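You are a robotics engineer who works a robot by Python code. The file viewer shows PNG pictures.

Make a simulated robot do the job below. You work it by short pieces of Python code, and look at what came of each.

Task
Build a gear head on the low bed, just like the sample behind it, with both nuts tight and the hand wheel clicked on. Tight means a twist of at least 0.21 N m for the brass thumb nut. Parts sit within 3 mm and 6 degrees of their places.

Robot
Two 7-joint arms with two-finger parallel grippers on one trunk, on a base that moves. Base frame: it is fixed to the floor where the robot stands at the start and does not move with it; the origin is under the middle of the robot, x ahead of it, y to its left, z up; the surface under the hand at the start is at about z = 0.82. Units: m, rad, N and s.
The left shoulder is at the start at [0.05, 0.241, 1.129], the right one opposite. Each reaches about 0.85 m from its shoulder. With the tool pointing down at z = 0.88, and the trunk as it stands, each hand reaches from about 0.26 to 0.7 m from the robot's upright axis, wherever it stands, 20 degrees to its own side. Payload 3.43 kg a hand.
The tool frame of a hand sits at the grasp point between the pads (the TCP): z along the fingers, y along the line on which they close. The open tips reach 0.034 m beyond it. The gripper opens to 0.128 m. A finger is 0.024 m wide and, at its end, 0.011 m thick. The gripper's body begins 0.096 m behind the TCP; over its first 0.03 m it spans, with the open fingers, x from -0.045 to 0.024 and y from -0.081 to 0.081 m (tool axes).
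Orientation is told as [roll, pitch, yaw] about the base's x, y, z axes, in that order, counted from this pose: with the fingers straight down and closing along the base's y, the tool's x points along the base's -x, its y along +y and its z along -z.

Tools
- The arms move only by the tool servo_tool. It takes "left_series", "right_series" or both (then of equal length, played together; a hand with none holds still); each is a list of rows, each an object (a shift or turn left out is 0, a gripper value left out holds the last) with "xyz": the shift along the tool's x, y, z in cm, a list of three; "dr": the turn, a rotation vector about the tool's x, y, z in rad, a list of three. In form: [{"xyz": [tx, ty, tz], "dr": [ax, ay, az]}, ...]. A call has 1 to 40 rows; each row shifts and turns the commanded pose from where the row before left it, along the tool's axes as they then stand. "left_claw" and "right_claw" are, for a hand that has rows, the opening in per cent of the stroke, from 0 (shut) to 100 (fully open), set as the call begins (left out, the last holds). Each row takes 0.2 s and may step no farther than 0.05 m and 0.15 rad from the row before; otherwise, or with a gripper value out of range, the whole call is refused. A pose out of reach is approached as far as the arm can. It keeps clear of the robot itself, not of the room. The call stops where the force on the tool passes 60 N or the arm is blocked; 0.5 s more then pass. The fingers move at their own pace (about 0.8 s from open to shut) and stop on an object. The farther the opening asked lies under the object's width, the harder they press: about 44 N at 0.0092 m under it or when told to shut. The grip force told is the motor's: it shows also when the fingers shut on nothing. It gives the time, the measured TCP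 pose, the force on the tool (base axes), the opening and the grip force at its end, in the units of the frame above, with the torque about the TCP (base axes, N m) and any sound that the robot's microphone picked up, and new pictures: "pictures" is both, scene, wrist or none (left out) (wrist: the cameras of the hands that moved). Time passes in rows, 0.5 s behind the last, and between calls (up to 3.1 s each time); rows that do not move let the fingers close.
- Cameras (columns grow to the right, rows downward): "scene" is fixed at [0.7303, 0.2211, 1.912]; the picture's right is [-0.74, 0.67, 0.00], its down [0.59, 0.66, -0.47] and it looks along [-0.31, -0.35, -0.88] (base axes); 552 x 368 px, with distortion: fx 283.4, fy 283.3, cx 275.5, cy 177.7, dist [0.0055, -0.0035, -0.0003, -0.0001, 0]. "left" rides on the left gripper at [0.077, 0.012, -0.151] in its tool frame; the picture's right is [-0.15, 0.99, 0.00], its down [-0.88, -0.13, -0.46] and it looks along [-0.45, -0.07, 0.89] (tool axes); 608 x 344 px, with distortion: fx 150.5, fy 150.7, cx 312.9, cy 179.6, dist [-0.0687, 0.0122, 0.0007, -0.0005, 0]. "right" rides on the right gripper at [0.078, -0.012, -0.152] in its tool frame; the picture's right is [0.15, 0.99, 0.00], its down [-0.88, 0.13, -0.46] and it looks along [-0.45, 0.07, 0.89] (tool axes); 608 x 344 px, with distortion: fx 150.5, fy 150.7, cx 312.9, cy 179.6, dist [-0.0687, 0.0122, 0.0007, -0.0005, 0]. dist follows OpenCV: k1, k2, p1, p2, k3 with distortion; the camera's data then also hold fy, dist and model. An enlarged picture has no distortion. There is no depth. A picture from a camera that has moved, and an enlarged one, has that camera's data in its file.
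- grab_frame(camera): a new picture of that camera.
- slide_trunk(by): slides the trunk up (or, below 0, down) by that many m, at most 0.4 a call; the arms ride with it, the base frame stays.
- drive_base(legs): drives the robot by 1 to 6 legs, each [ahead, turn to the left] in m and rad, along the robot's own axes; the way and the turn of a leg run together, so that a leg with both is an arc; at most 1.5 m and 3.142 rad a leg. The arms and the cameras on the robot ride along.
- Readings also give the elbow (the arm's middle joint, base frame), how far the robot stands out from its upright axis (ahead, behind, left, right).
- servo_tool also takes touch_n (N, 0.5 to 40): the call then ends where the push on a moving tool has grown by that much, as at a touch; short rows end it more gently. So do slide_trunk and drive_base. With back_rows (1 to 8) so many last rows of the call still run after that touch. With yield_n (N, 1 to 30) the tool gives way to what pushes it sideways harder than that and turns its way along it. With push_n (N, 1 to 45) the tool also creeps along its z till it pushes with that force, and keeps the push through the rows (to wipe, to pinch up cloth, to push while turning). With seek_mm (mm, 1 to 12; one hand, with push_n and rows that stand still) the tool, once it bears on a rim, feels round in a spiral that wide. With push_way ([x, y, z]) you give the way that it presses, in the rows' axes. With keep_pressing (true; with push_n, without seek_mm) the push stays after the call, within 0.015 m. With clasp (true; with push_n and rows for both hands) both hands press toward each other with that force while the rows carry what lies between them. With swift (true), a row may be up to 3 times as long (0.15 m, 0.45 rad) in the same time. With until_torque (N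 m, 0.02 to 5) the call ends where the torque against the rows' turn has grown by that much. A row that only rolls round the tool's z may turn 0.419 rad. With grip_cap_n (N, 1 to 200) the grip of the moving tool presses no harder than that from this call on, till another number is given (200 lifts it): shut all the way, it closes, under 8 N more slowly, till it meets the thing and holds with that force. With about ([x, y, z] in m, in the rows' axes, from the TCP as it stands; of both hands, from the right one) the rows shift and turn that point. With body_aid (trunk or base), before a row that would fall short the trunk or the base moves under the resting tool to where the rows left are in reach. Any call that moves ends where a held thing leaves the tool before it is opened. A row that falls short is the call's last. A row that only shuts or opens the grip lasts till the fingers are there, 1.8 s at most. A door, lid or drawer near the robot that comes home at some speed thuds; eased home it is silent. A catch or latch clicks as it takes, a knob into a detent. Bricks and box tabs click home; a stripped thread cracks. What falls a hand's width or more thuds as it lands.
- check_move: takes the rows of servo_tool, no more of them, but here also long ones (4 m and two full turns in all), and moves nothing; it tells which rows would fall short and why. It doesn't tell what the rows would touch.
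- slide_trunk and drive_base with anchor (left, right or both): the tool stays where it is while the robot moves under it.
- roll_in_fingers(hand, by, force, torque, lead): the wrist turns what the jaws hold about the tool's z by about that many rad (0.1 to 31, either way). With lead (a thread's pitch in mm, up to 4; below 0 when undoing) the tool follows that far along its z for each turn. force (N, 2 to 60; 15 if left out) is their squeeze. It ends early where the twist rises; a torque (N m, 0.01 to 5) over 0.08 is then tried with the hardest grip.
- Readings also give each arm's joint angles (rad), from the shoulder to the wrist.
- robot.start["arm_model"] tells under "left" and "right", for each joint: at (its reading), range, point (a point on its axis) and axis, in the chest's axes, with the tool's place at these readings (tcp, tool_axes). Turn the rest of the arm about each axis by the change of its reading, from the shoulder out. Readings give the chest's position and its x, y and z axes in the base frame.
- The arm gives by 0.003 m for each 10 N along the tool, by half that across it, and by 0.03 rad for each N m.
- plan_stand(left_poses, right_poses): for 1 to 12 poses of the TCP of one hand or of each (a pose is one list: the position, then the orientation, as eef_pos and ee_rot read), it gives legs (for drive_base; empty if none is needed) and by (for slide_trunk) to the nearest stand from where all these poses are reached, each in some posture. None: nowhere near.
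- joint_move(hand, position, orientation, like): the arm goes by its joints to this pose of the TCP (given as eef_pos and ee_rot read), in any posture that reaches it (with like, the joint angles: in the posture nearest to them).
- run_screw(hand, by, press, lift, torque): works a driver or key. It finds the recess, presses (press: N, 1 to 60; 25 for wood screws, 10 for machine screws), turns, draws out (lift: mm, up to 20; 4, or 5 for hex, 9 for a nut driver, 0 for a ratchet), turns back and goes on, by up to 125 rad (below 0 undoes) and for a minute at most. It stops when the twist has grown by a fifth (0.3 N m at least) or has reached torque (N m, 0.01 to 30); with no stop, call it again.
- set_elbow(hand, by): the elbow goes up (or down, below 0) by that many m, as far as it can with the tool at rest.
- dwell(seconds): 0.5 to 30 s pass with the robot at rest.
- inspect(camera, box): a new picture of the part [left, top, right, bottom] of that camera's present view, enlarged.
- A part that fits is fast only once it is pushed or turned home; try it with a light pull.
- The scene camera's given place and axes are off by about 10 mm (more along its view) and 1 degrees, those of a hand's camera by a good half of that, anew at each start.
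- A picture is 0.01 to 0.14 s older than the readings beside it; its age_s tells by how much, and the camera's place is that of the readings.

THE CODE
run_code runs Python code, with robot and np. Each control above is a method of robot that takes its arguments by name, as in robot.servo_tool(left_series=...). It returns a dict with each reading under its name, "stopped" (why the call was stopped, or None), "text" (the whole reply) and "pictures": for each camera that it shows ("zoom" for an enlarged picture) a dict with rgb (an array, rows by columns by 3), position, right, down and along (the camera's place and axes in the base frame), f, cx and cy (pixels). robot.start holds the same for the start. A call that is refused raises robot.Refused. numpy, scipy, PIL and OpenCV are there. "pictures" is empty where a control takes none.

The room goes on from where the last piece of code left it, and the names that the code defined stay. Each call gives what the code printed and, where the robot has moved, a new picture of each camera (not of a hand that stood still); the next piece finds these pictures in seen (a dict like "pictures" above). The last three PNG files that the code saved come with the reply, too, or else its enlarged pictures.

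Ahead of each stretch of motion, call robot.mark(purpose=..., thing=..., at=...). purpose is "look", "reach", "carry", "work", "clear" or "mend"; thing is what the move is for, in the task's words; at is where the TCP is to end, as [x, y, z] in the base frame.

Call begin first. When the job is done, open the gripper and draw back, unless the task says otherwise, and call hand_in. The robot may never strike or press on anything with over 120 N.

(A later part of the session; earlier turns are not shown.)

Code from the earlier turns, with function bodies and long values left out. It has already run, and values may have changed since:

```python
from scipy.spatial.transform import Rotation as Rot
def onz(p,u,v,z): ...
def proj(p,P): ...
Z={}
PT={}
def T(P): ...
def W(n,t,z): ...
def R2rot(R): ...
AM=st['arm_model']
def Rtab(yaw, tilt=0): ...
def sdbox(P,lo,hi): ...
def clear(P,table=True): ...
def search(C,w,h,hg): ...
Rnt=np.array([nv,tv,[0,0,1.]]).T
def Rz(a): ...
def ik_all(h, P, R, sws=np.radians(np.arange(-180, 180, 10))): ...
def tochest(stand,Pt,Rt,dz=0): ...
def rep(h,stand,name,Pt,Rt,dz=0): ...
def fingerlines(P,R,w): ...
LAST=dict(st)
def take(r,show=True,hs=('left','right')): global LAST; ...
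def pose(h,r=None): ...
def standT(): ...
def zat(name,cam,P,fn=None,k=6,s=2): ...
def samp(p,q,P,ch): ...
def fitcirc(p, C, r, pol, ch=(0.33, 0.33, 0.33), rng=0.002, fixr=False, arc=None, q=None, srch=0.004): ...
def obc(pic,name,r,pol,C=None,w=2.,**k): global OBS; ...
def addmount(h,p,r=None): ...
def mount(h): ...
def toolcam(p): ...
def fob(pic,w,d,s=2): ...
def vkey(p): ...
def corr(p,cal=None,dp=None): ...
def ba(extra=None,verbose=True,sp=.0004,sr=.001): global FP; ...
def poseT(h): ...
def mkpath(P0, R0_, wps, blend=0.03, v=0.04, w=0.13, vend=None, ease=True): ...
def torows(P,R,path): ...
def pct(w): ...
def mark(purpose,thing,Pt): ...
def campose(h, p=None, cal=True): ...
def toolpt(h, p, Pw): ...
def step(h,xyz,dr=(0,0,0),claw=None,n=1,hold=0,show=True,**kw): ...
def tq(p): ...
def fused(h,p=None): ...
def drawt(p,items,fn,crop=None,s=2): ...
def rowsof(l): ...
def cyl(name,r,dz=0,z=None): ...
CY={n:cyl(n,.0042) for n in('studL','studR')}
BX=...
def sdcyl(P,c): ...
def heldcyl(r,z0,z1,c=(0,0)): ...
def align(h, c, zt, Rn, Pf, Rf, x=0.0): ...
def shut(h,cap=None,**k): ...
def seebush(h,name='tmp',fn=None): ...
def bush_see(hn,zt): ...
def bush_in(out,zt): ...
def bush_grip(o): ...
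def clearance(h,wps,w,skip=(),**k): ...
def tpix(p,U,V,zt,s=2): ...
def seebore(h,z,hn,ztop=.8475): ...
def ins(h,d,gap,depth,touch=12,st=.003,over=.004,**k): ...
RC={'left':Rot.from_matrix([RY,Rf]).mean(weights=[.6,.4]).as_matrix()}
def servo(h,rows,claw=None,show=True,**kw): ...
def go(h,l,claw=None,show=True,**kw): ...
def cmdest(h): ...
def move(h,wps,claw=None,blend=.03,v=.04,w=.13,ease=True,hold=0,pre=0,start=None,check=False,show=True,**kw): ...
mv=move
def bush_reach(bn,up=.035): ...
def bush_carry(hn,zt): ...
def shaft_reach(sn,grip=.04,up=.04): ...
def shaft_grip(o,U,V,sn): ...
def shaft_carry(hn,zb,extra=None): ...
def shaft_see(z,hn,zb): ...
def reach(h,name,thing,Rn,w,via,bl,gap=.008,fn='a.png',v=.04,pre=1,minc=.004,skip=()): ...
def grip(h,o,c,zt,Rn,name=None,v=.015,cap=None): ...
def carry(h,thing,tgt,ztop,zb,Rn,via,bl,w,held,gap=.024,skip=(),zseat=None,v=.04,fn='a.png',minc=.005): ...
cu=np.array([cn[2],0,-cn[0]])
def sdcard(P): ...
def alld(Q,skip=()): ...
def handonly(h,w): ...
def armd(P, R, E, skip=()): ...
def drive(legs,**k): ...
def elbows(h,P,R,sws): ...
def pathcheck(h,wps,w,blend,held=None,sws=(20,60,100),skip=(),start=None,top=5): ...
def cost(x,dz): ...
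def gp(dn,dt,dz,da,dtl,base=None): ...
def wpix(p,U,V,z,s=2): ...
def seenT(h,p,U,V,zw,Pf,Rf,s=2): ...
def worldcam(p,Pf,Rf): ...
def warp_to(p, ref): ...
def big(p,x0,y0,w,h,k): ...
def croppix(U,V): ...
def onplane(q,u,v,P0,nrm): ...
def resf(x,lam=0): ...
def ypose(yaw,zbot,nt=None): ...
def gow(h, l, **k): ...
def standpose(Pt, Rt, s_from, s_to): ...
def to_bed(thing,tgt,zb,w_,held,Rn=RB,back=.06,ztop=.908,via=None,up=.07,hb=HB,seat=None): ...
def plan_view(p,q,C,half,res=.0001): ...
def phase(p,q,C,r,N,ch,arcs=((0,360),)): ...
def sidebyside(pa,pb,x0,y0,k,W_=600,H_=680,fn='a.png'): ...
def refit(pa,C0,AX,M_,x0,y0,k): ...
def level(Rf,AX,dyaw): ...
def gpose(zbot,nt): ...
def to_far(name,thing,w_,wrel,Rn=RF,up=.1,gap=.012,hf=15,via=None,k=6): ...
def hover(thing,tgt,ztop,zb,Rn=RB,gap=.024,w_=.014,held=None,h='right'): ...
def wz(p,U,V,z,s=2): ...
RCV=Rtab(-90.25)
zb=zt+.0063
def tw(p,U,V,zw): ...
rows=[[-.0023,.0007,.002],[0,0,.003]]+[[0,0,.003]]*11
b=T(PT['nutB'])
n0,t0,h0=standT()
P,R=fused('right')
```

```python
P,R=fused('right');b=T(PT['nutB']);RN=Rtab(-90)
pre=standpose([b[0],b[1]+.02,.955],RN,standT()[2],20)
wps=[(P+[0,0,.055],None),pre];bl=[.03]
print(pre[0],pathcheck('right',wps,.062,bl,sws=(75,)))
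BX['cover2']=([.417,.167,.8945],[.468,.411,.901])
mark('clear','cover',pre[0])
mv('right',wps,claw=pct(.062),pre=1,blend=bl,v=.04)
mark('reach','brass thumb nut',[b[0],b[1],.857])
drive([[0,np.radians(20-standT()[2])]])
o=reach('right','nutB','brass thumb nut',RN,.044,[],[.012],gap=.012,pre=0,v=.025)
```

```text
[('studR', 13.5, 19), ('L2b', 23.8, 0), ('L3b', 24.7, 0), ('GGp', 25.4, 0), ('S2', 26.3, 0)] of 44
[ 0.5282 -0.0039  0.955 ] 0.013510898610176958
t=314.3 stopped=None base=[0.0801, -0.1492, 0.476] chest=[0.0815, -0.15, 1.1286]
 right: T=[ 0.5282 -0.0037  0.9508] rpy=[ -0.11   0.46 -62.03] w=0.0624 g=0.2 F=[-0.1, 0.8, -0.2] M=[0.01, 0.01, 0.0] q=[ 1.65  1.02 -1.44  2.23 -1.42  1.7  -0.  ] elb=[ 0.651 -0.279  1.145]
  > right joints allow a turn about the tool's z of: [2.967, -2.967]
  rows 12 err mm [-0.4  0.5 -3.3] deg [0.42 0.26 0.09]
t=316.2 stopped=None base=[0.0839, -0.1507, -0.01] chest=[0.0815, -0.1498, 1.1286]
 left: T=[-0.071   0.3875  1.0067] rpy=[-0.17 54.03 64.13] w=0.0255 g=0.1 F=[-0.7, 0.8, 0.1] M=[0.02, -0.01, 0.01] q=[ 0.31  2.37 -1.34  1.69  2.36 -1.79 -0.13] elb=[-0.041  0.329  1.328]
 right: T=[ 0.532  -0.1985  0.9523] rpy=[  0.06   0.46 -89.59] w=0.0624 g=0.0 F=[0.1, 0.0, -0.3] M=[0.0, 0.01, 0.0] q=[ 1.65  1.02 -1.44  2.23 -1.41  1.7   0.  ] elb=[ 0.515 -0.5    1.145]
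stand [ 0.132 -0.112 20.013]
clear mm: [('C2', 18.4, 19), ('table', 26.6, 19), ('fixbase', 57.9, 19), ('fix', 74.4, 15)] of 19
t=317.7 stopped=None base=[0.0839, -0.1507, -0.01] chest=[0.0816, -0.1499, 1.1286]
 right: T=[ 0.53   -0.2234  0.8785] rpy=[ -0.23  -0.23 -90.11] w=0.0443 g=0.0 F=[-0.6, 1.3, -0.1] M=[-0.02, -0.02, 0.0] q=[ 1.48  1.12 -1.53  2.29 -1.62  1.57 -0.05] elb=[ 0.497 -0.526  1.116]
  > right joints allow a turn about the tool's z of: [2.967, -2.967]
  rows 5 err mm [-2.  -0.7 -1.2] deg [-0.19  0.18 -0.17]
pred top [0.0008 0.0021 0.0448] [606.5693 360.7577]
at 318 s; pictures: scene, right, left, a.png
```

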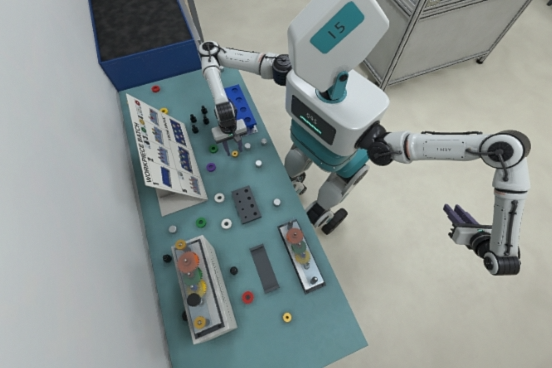

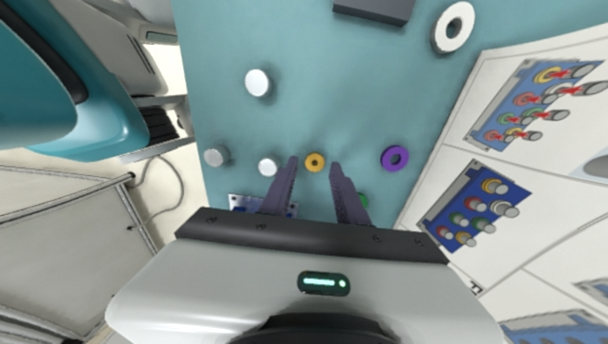

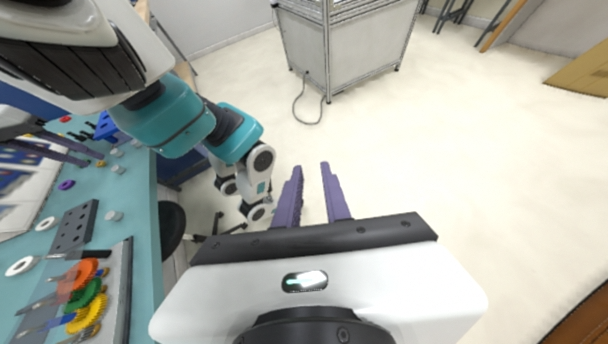

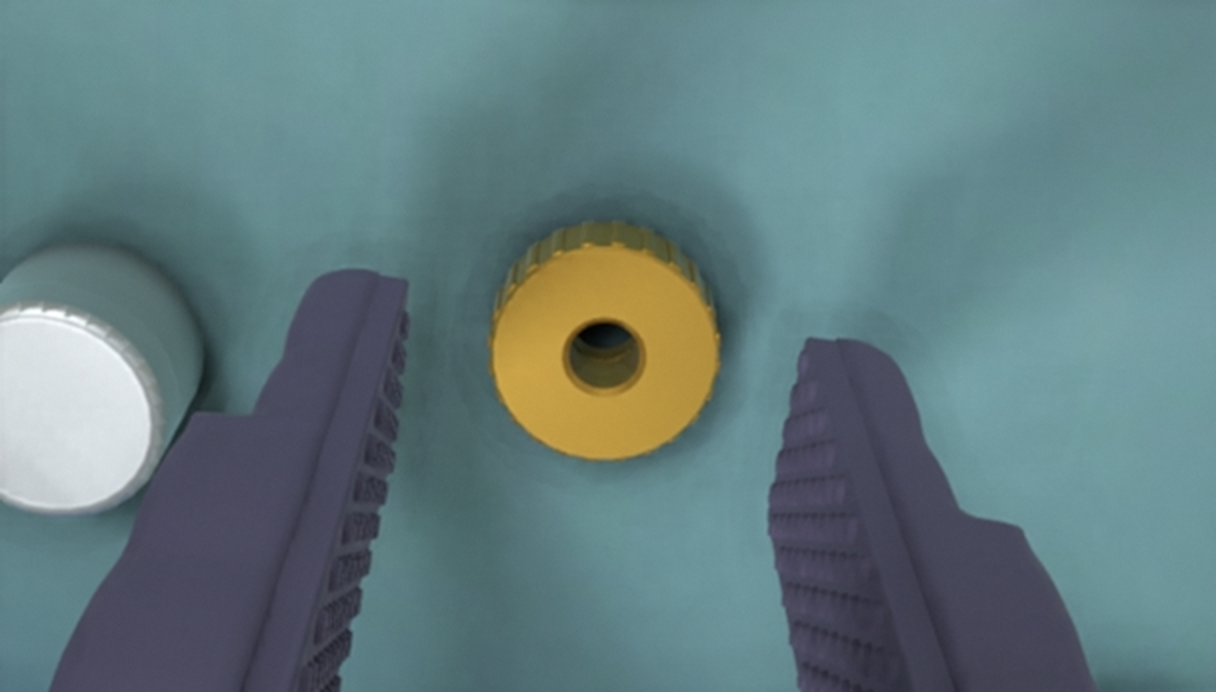

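```python
z,Pf,Rf,ht=o
c=tpix(z,604.5,357,ht[2]);print(c,np.linalg.norm(tpix(z,489,355,ht[2])-tpix(z,721,355,ht[2])),np.linalg.norm(tpix(z,562,357,ht[2])-tpix(z,647,357,ht[2])))
zt=grip('right',o,c,.0232,RN,'nutB');print(zt)
P,R=poseT('right');z=zat('tmp','right',Rnt@(P+R@[0,0,zt]),'a.png');addmount('right',z)
```

```text
[0.0012 0.0018 0.0448] 0.02824803157536297 0.010355297886849753
t=319.9 stopped=None base=[0.0839, -0.1507, -0.01] chest=[0.0815, -0.15, 1.1286]
 right: T=[ 0.5336 -0.2238  0.8576] rpy=[ -0.11   0.11 -90.17] w=0.0267 g=44.2 F=[0.0, 0.4, -0.3] M=[0.04, 0.02, 0.01] q=[ 1.43  1.12 -1.55  2.27 -1.68  1.53 -0.06] elb=[ 0.498 -0.522  1.108]
  > left_mean force: [0.03, 0.15, 0.02]
  > right_mean force: [-0.09, 0.07, -0.08]
  > right joints allow a turn about the tool's z of: [2.967, -2.967]
0.023353885981372224
at 320 s; pictures: scene, right, a.png
```

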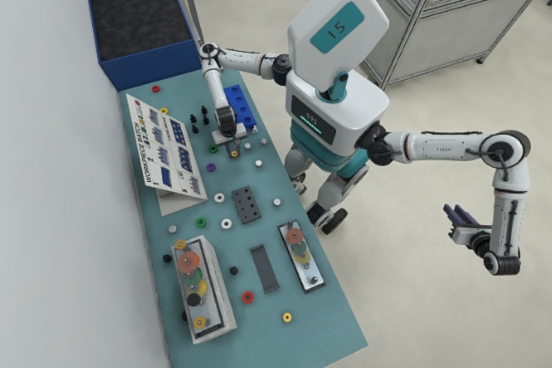

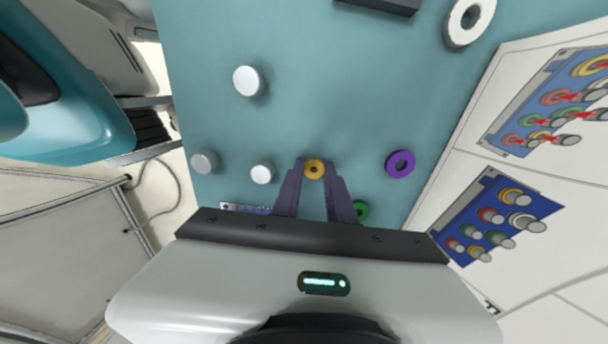

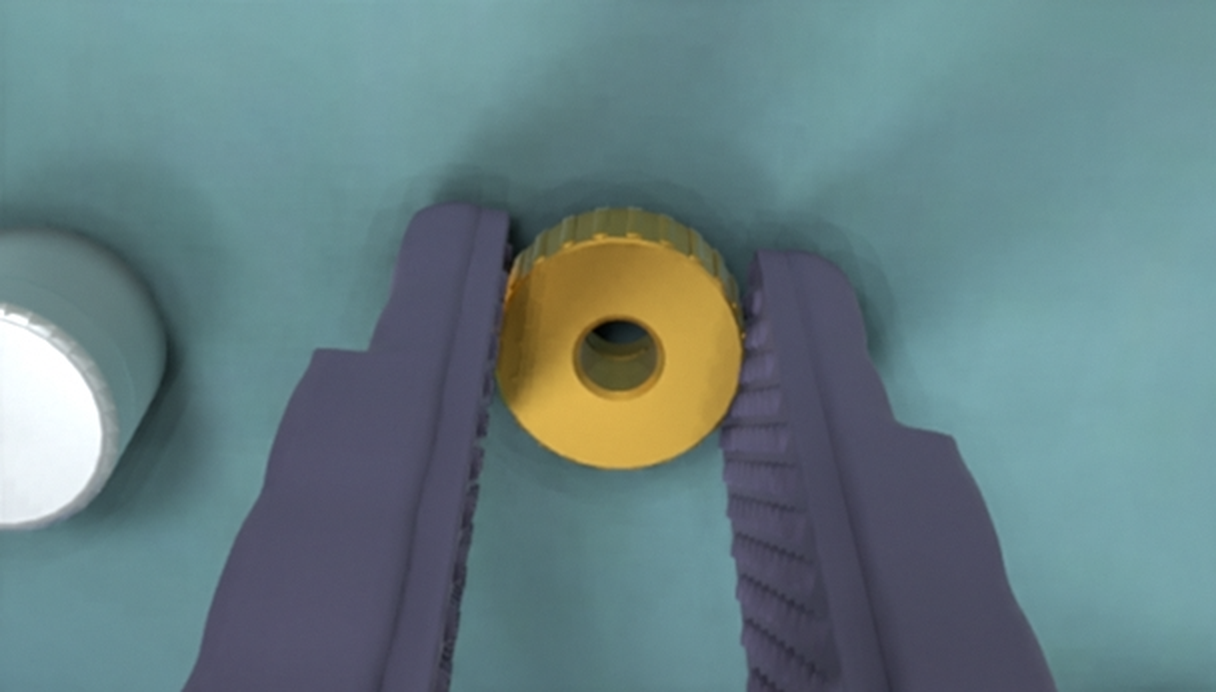

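```python
zb=zt+.015;held=heldcyl(.014,zt,zb)
cn=tpix(z,618.5,357,zt);print('nut in tool',cn)
P,R=fused('right');sR=np.array([.4422,.1827])
pre=standpose([sR[0]+.012,sR[1]-.05,.921+zb+.05],RN,standT()[2],50)
wps=[(P+[0,0,.09],None),pre];bl=[.06]
print(pre[0],pathcheck('right',wps,.027,bl,held=held,sws=(75,),skip=('table',)))
mark('carry','brass thumb nut',[sR[0],sR[1],.921+zb])
mv('right',wps,blend=bl,v=.04)
drive([[0,np.radians(50-standT()[2])]])
o=hover('brass thumb nut',sR-[0,.004],.921,zb,Rn=RN,gap=.028,w_=.027,held=held)
```

```text
nut in tool [0.0001 0.0007 0.0234]
[('card_arm75', -47.7, 15), ('card', -0.2, 2), ('C2', 27.9, 1), ('fixbase', 54.4, 0), ('fix', 74.0, 0)] of 32
[ 0.5331 -0.0613  1.0094] -0.047711802553694
t=321.7 stopped=stopped in row 7 (right hand): the held thing left the tool; the commanded pose is now the measured one base=[0.0838, -0.1509, -0.01] chest=[0.0816, -0.1504, 1.1245]
 right: T=[ 0.5324 -0.1405  0.9804] rpy=[   0.29   -0.11 -109.99] w=0.0 g=30.0 F=[0.5, -0.5, -0.3] M=[0.02, 0.0, 0.0] q=[ 1.72  0.78 -1.42  2.09 -1.35  1.74  0.47] elb=[ 0.547 -0.433  1.162]
  > right joints allow a turn about the tool's z of: [2.618, -3.491]
  > stopped in row 7 (right hand): the held thing left the tool; the commanded pose is now the measured one
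  rows 9 err mm [ -0.3 -79.5 -29. ] deg [-0.26 -0.17  9.96]
t=323.7 stopped=None base=[0.0826, -0.1524, 0.516] chest=[0.0824, -0.151, 1.1236]
 left: T=[-0.2925  0.2202  1.0063] rpy=[-0.17 53.97 94.04] w=0.0255 g=0.0 F=[0.4, -0.2, -0.3] M=[0.02, 0.04, 0.01] q=[ 0.32  2.38 -1.34  1.69  2.37 -1.8  -0.13] elb=[-0.236  0.177  1.327]
 right: T=[0.4919 0.0646 0.9818] rpy=[  0.29  -0.29 -79.91] w=0.0 g=30.3 F=[-0.5, -0.5, -0.2] M=[0.04, -0.01, -0.01] q=[ 1.72  0.78 -1.42  2.09 -1.35  1.75  0.47] elb=[ 0.651 -0.182  1.164]
stand [ 0.131 -0.114 50.151]
[('card_arm75', -47.5, 17), ('studR', 28.1, 17), ('cover2', 48.0, 17), ('S4', 51.4, 17), ('TR', 54.0, 17)] of 18
Traceback (most recent call last):
  File "code130", line 10, in <module>
    o=hover('brass thumb nut',sR-[0,.004],.921,zb,Rn=RN,gap=.028,w_=.027,held=held)
  File "code105", line 5, in hover
    assert pathcheck(h,wps,w_,.015,held=held,sws=(75,))>.008
           ^^^^^^^^^^^^^^^^^^^^^^^^^^^^^^^^^^^^^^^^^^^^^^^^^
AssertionError
at 324 s; pictures: scene, right, left
```

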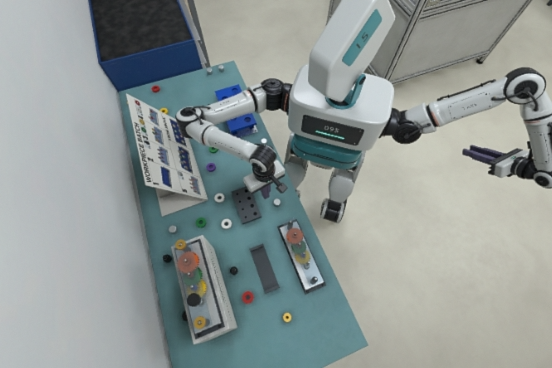

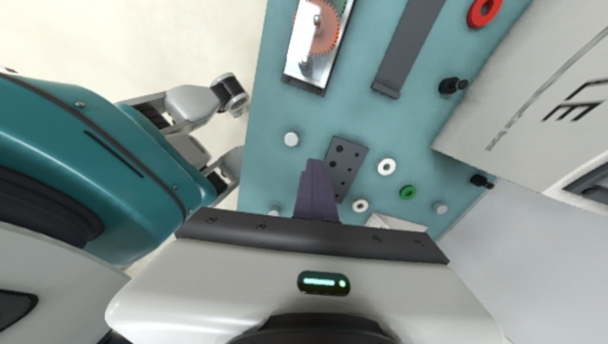

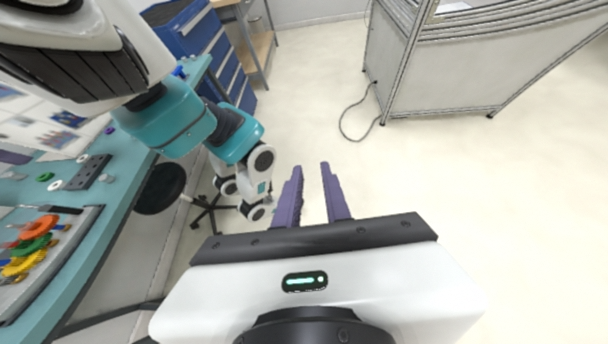

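```python
zs1=zat('lost1','scene',W(.52,-.2,.82),'a.png',k=4)
zs2=zat('lost2','left',W(.52,-.2,.82),'b.png',k=5)
zs3=zat('lost3','right',W(.52,-.1,.82),'c.png',k=2.5)
```

```text
at 324 s; pictures: a.png, b.png, c.png
```

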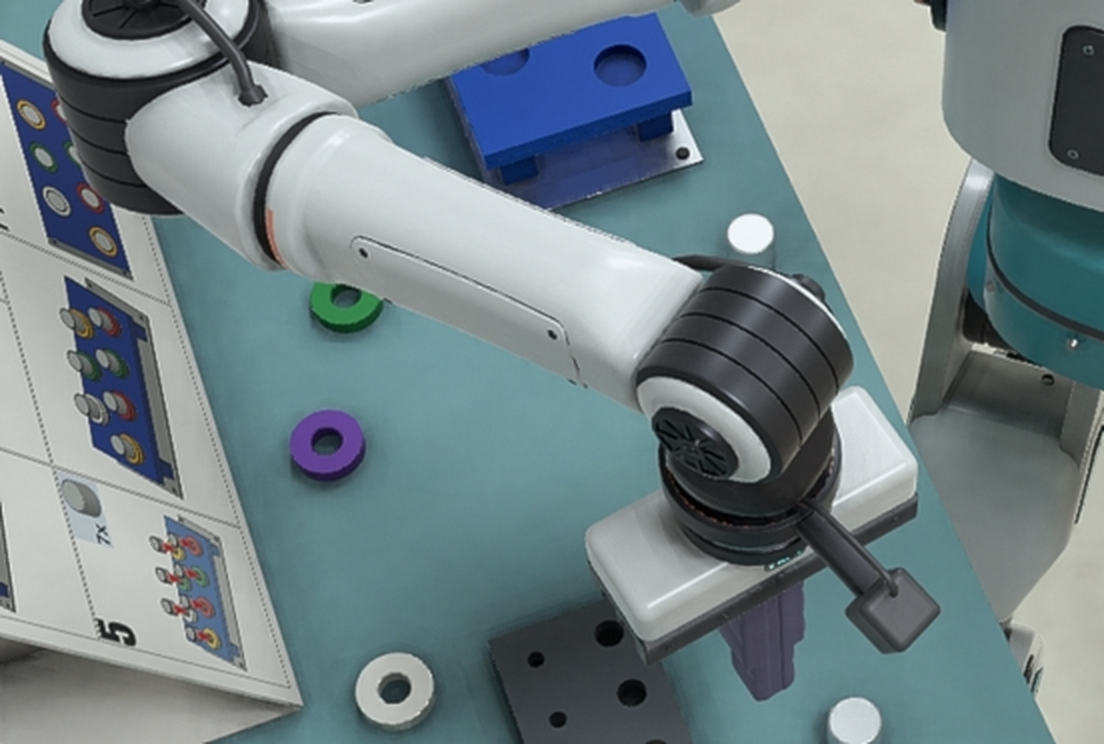

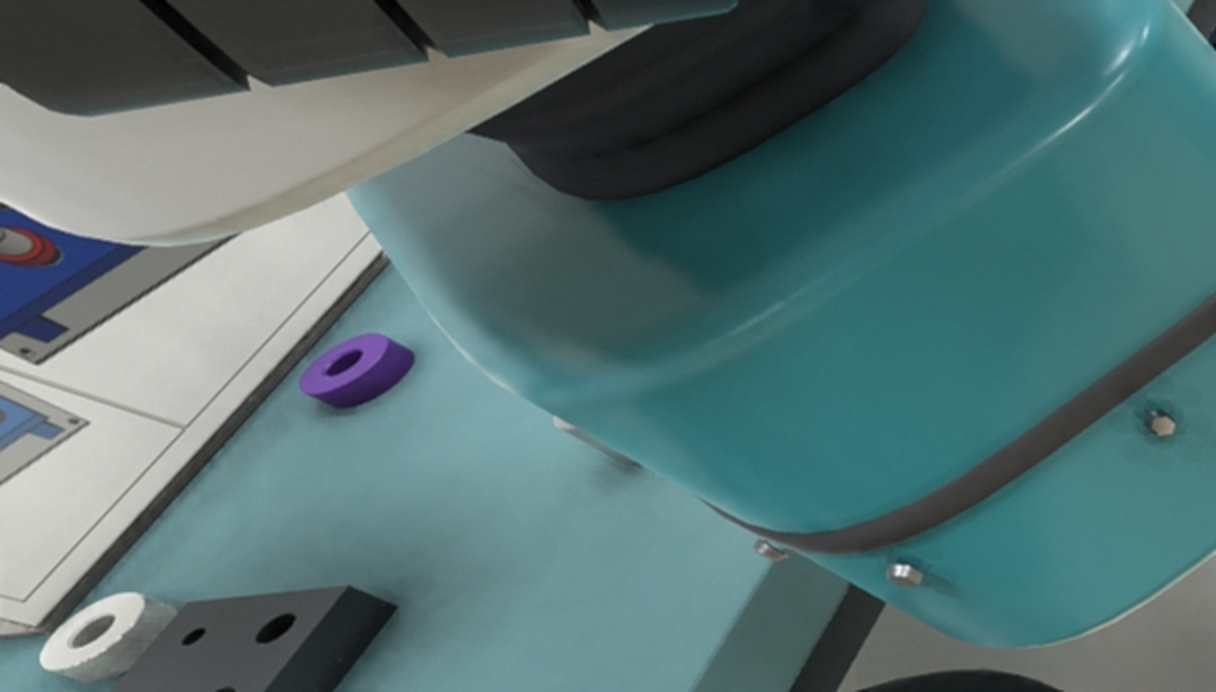

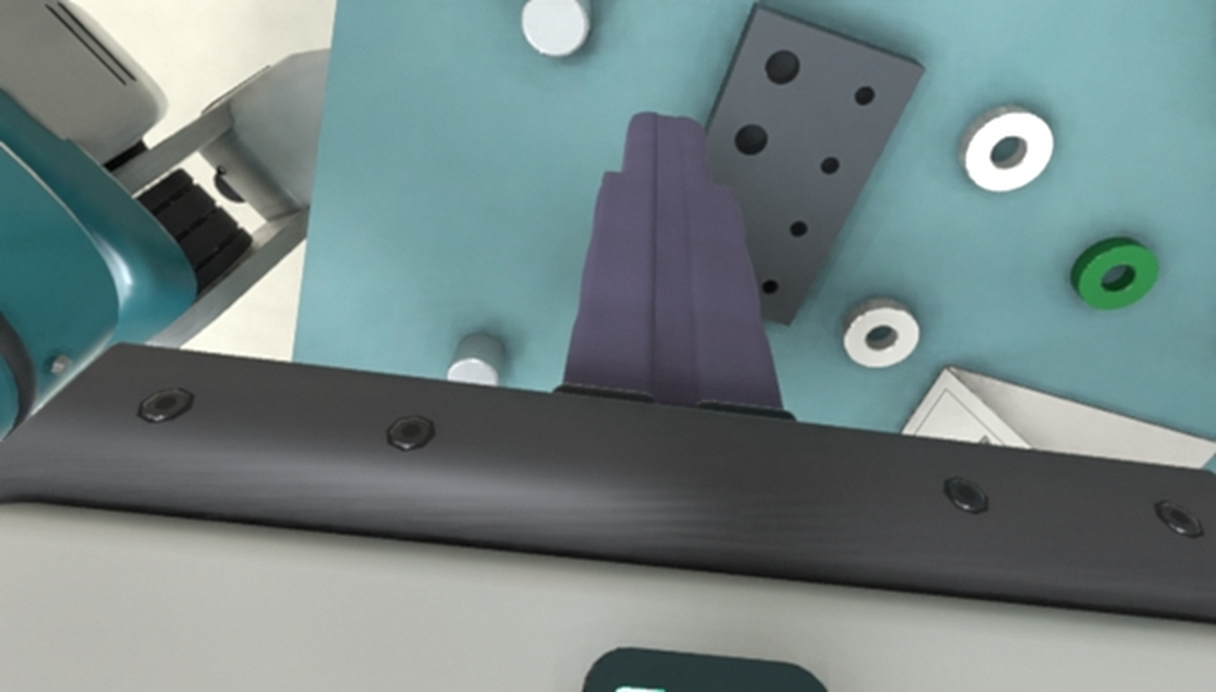

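```python
print(cu);cn=np.array([-cu[2],0,cu[0]]);print(cn, sdcard(np.array([[.6,-.2,.9],[.7,-.2,.9],[.75,-.2,.9]])))
mark('mend','brass thumb nut',[.532,-.14,.98])
drive([[0,np.radians(20-standT()[2])]])
zs1=zat('lost1','scene',W(.52,-.2,.82),'a.png',k=4)
zs3=zat('lost3','right',W(.53,-.2,.82),'b.png',k=2.5)
```

```text
[0.5036 0.     0.8639]
[-0.8639  0.      0.5036] [ 0.1287  0.0423 -0.0008]
t=325.6 stopped=None base=[0.0834, -0.1479, -0.016] chest=[0.0822, -0.1507, 1.1236]
 left: T=[-0.0662  0.388   1.0055] rpy=[-0.   54.03 63.44] w=0.0255 g=0.2 F=[0.3, -0.5, 0.1] M=[-0.02, 0.0, -0.02] q=[ 0.32  2.38 -1.34  1.69  2.36 -1.8  -0.13] elb=[-0.035  0.328  1.325]
 right: T=[ 0.5326 -0.1437  0.9804] rpy=[   0.34   -0.23 -110.39] w=0.0 g=30.4 F=[-0.6, 0.1, 0.6] M=[0.0, 0.02, 0.01] q=[ 1.72  0.78 -1.42  2.09 -1.35  1.75  0.46] elb=[ 0.544 -0.435  1.16 ]
stand [ 0.13  -0.109 19.669]
at 326 s; pictures: scene, right, left, a.png, b.png
```

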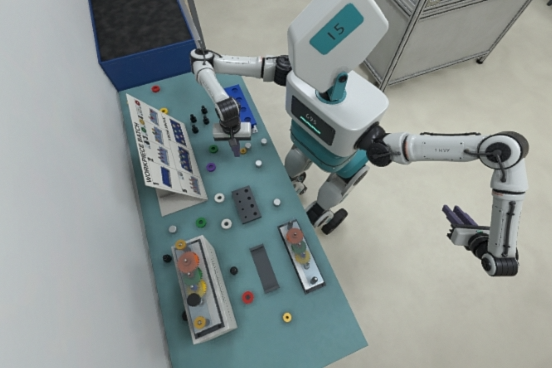

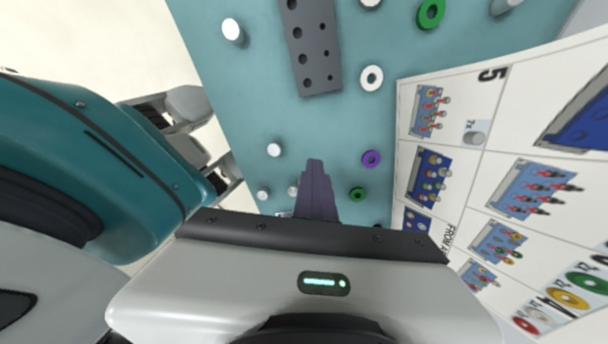

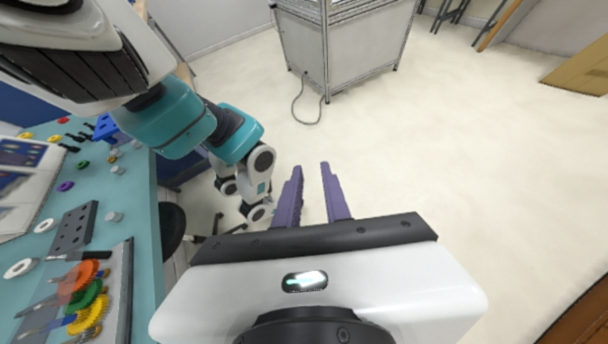

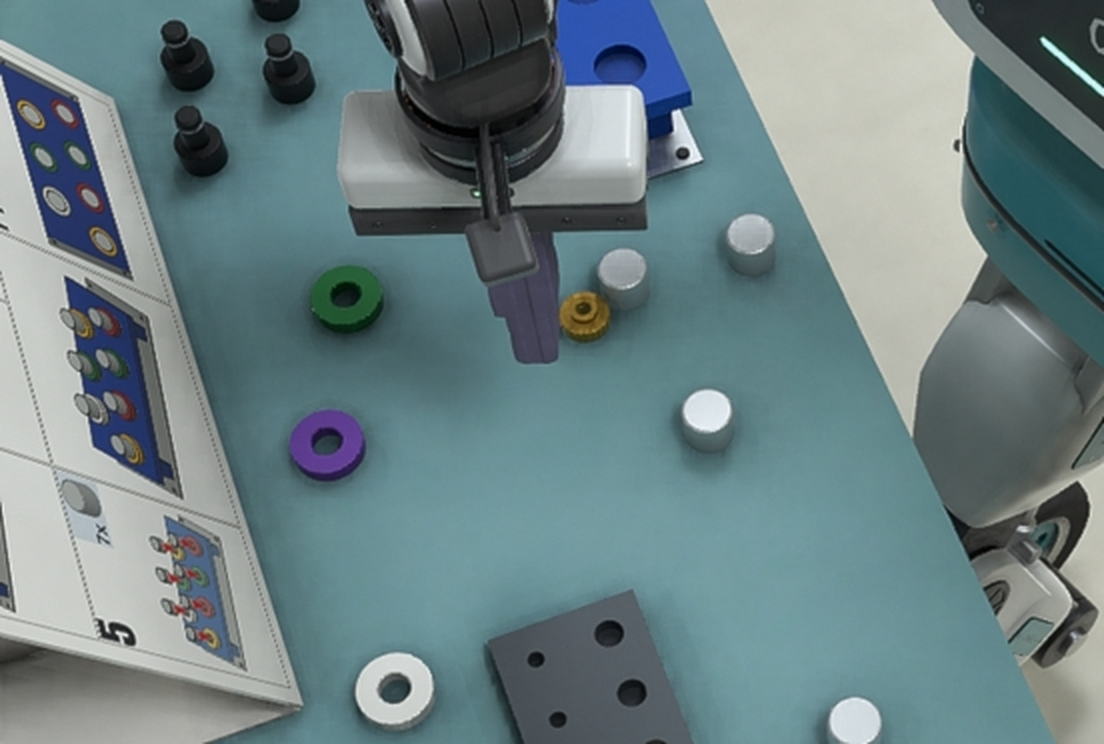

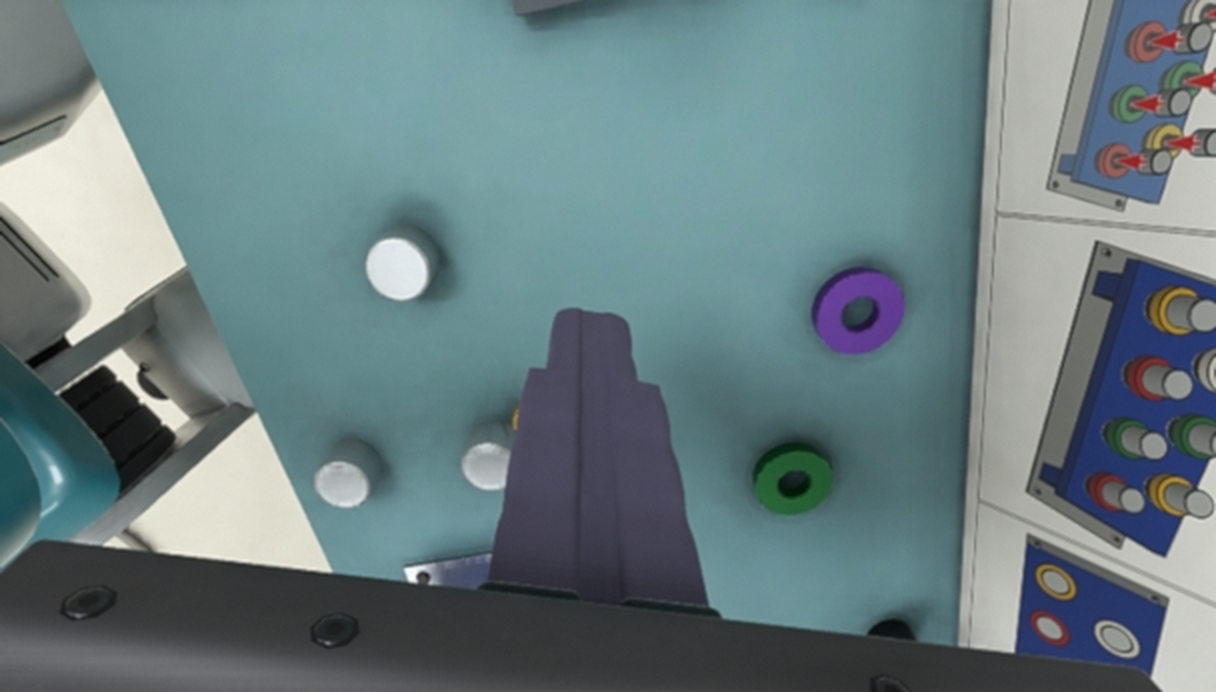

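```python
import linecache,re
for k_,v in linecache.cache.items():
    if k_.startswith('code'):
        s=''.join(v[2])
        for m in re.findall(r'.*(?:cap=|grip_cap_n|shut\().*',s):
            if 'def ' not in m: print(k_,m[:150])
def wz(p,U,V,z,s=2): return T(onz(corr(p),(U+.5)/s-.5,(V+.5)/s-.5,z))
nB=wz(zs1,584,308,.834);c2=wz(zs1,622,270,.8423);c4=wz(zs1,707,412,.8423);c3=wz(zs1,751,233,.8423)
print(nB,c2,CY['C2'],c4,CY['C4'],c3,CY['C3'])
print(np.degrees(np.arctan2(*(c2-nB)[1::-1])),np.linalg.norm((c2-nB)[:2]))
def Rxz(x,z):
    x=np.array(x,float);z=np.array(z,float);z/=np.linalg.norm(z);x-=z*(x@z);x/=np.linalg.norm(x);return np.c_[x,np.cross(z,x),z]
HO=np.array([.54,-.085,.955])
for h,Pp,Rr in[('right',HO-[0,.03,0],Rxz([1,0,0],[0,1,0])),('right',HO-[0,.03,0],Rxz([-1,0,0],[0,1,0])),('right',HO-[0,.03,0],Rxz([0,0,1],[0,1,0])),('left',HO+[0,.03,0],Rxz([0,0,1],[0,-1,0])),('left',HO+[0,.03,0],Rxz([-1,0,0],[0,-1,0])),('right',[nB[0],nB[1],.855],Rtab(-157)),('right',[nB[0],nB[1],.855],Rtab(23))]:
    print(h,np.round(Rr[:,0],2))
    for e in elbows(h,np.array(Pp),Rr,(45,75,105)): print('  ',e[0],np.round(e[1],2),np.round(e[2],2),np.round(e[3],3))
```

```text
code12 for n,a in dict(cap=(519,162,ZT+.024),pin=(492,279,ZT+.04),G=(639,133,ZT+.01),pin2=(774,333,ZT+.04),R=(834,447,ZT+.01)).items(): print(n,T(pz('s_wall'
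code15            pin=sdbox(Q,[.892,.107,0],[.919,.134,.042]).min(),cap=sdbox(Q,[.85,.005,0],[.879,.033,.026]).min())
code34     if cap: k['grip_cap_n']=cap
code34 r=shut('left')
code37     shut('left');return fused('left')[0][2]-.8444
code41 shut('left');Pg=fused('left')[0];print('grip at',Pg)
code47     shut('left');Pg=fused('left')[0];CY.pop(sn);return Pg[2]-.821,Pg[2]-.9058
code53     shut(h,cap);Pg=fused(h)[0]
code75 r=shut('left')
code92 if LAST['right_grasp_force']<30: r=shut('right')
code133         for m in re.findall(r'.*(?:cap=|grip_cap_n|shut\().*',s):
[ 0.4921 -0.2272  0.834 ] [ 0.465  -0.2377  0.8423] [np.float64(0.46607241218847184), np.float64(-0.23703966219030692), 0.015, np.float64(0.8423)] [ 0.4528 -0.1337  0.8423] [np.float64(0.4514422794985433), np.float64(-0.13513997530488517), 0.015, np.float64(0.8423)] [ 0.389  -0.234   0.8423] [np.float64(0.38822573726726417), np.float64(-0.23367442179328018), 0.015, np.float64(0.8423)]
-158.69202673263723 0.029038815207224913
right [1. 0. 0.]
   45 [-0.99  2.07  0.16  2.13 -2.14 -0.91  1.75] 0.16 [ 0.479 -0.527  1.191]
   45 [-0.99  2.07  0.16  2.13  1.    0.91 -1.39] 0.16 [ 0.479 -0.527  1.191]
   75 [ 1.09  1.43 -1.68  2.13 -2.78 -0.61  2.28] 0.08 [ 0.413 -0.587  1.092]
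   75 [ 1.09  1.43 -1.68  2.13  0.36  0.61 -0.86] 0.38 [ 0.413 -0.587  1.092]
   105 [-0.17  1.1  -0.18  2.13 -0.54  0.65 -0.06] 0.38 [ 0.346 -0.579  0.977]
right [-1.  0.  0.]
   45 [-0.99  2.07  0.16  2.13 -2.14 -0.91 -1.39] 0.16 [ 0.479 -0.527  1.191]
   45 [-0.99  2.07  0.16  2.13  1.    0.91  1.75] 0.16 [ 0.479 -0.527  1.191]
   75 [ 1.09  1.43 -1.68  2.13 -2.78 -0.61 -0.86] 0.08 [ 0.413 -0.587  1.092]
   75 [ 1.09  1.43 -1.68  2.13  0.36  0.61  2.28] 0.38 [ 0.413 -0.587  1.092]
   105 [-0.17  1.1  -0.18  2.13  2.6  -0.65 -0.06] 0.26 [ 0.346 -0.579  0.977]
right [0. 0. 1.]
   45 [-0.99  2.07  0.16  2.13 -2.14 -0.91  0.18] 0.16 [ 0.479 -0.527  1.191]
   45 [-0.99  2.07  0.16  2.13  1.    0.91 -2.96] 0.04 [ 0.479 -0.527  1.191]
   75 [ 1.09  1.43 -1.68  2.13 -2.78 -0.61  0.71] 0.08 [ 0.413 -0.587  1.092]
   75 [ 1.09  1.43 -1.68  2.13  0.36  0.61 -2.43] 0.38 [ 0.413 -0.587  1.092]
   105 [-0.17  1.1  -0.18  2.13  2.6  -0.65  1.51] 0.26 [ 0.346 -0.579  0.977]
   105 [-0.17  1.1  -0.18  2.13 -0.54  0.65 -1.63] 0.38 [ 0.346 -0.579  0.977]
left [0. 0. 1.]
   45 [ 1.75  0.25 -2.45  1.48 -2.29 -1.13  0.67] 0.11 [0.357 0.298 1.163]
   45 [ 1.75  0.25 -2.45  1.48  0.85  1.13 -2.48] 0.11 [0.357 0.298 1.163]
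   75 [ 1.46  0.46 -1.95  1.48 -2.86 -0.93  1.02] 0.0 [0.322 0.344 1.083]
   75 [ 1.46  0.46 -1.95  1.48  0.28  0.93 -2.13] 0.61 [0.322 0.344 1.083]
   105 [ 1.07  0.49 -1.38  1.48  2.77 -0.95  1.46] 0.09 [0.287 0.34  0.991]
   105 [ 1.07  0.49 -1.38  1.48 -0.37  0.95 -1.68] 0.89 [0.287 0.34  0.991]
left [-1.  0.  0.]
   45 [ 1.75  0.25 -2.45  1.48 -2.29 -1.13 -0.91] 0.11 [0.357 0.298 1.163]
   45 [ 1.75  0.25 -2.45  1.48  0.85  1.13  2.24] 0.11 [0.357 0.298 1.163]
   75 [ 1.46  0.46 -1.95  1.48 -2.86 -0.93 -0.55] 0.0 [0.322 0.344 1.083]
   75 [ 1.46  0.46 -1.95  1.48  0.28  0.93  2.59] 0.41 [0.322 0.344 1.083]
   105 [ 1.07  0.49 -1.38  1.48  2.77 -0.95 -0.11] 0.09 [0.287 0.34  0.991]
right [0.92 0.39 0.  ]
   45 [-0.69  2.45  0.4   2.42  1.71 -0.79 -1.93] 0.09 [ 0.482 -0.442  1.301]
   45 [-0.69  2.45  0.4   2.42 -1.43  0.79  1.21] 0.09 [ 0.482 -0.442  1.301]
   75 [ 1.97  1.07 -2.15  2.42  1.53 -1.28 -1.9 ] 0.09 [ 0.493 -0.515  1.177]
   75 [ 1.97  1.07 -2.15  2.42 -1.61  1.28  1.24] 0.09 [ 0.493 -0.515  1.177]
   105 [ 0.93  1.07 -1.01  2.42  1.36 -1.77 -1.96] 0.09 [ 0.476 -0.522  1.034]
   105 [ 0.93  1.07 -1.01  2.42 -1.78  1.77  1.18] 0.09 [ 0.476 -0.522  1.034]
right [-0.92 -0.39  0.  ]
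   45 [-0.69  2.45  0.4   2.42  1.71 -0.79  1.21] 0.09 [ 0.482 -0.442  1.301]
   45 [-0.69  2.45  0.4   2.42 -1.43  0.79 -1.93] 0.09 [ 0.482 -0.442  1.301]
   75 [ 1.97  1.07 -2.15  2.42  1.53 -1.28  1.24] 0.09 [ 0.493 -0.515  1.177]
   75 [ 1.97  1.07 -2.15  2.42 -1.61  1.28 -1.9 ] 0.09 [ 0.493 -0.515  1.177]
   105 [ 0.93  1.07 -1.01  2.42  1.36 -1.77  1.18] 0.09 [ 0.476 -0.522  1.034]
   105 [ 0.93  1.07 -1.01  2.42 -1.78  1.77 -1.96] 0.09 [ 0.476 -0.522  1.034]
at 326 s; pictures: none, as the robot has not moved
```

```python
PT['nutB']=Rnt@nB;CY['nutB']=[nB[0],nB[1],.0142,.834]
RN=Rtab(-158.5)
tg=np.array([nB[0],nB[1],.834+.034+.014])
wps=[(tg+[0,0,.03],RN),(tg,RN)]
print(pathcheck('right',wps+[([nB[0],nB[1],.8555],RN)],.042,[.02,.005],sws=(75,),skip=('table','nutB')))
t_=mv('right',wps+[([nB[0],nB[1],.8555],RN)],blend=[.02,.005],check=True)['text'];print(t_)
assert 'every' in t_
mark('mend','brass thumb nut',[nB[0],nB[1],.855])
mv('right',wps,claw=pct(.042),blend=[.02],v=.03)
z=zat('at_nutB2','right',PT['nutB'],'a.png');addmount('right',z)
Pf,Rf=fused('right',z);ht=Rf.T@(nB-Pf);o=(z,Pf,Rf,ht);print('pred top',ht,(proj(tq(z),ht)+.5)*2-.5)
```

```text
[('C2', 11.0, 25), ('fixbase', 28.6, 27), ('fix', 43.1, 25), ('C4', 48.4, 27), ('C3', 72.0, 25)] of 28
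0.011004340248515602
every row is in reach
t=328.1 stopped=None base=[0.0835, -0.1479, -0.018] chest=[0.0822, -0.1508, 1.1236]
 right: T=[ 0.493  -0.2273  0.8821] rpy=[  -0.23   -0.11 -158.35] w=0.0425 g=0.1 F=[-0.1, 0.0, 0.5] M=[0.0, 0.01, 0.01] q=[ 1.52  1.13 -1.54  2.42 -1.59  1.57  1.25] elb=[ 0.49  -0.53   1.118]
  > right joints allow a turn about the tool's z of: [1.745, -4.189]
  rows 10 err mm [ 1.5 -0.   1. ] deg [0.16 0.12 0.12]
pred top [-0.0013 -0.0004  0.049 ] [613.4306 348.4343]
at 328 s; pictures: scene, right, a.png
```

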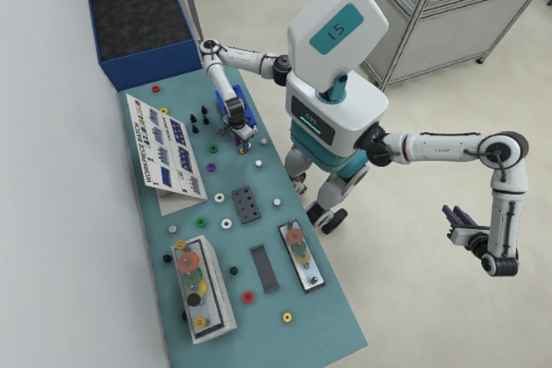

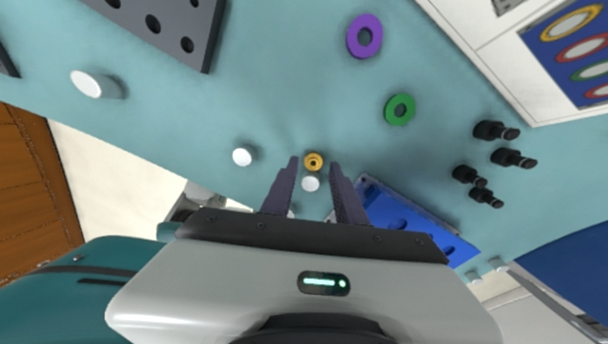

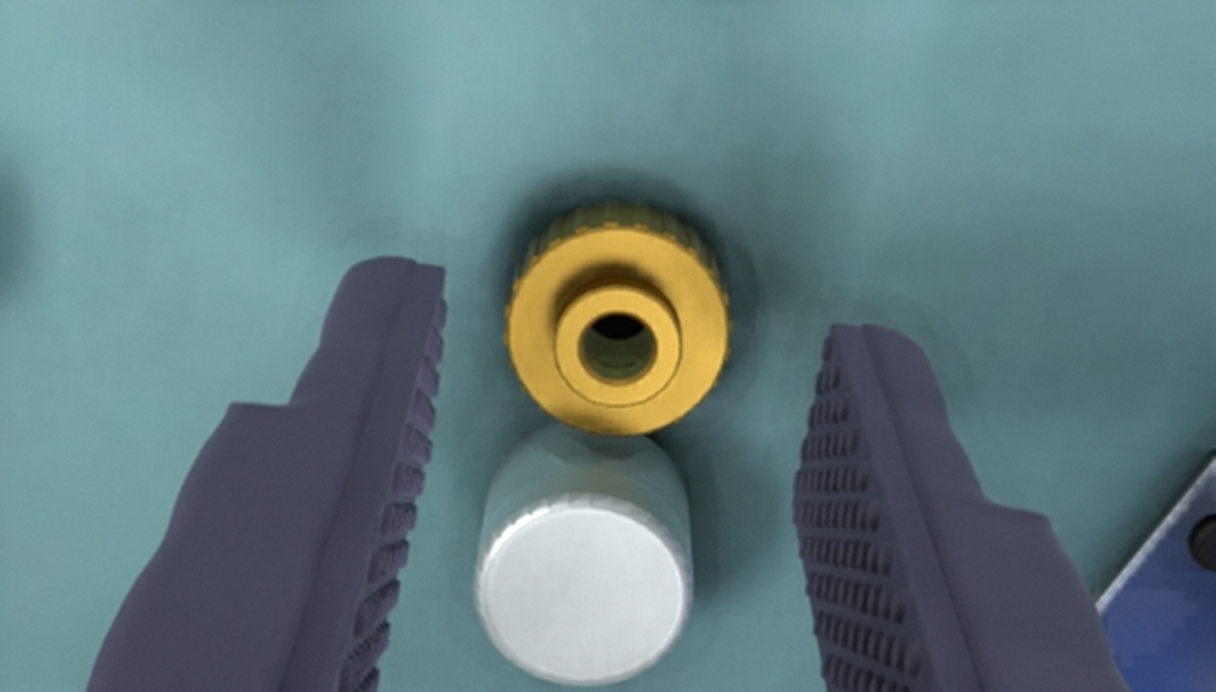

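```python
c=tpix(z,618,346,ht[2]);print(c)
tgt=align('right',c,.0205,RN,Pf,Rf)
move('right',[(tgt+[0,0,.008],RN),(tgt,RN)],start=(Pf,RC['right']),v=.012,blend=.003,touch_n=4)
shut('right',12)
Pg=fused('right')[0];zt=Pg[2]-(Pf[2]-c[2]);print('zt',zt,Pg)
z1=zat('tmp','right',Rnt@(Pg+RN@[0,0,zt]),'a.png')
gow('right',[[0,0,.004],[0,0,.006],[0,0,.004]])
z2=zat('tmp2','right',Rnt@(fused('right')[0]+RN@[0,0,zt]),'b.png')
print(tpix(z1,608,346,zt),tpix(z2,608,346,zt))
```

```text
[-0.0009  0.0001  0.049 ]
t=329.7 stopped=None base=[0.0835, -0.1479, -0.018] chest=[0.0822, -0.1505, 1.1291]
 right: T=[ 0.4913 -0.2273  0.8541] rpy=[  -0.23   -0.11 -158.35] w=0.0425 g=0.0 F=[-0.8, 0.3, 0.4] M=[-0.03, -0.02, -0.03] q=[ 1.46  1.13 -1.61  2.41 -1.71  1.51  1.25] elb=[ 0.492 -0.527  1.11 ]
  > right joints allow a turn about the tool's z of: [1.745, -4.189]
  rows 5 err mm [-1.4  0.4 -0.9] deg [0.15 0.19 0.15]
t=331.2 stopped=None base=[0.0835, -0.1479, -0.018] chest=[0.0822, -0.1505, 1.129]
 right: T=[ 0.4912 -0.2272  0.8541] rpy=[  -0.23   -0.11 -158.86] w=0.0266 g=11.1 F=[-0.3, -0.4, -0.3] M=[-0.01, -0.02, -0.01] q=[ 1.46  1.13 -1.61  2.41 -1.71  1.51  1.26] elb=[ 0.492 -0.527  1.11 ]
  > left_mean force: [0.12, 0.17, -0.14]
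  > right_mean force: [0.21, -0.02, 0.14]
  > right joints allow a turn about the tool's z of: [1.745, -4.189]
zt 0.020254763361870598 [ 0.4911 -0.2276  0.8543]
t=332.1 stopped=None base=[0.0835, -0.1479, -0.018] chest=[0.0821, -0.1505, 1.129]
 right: T=[ 0.4923 -0.227   0.8694] rpy=[  -0.23    0.   -158.86] w=0.0268 g=10.7 F=[-0.1, 0.1, -0.3] M=[0.02, 0.0, 0.03] q=[ 1.48  1.13 -1.58  2.42 -1.66  1.54  1.26] elb=[ 0.489 -0.527  1.114]
  > right joints allow a turn about the tool's z of: [1.745, -4.189]
[ 0.0005 -0.0004  0.0203] [ 0.0005 -0.0004  0.0203]
at 332 s; pictures: scene, right, a.png, b.png
```

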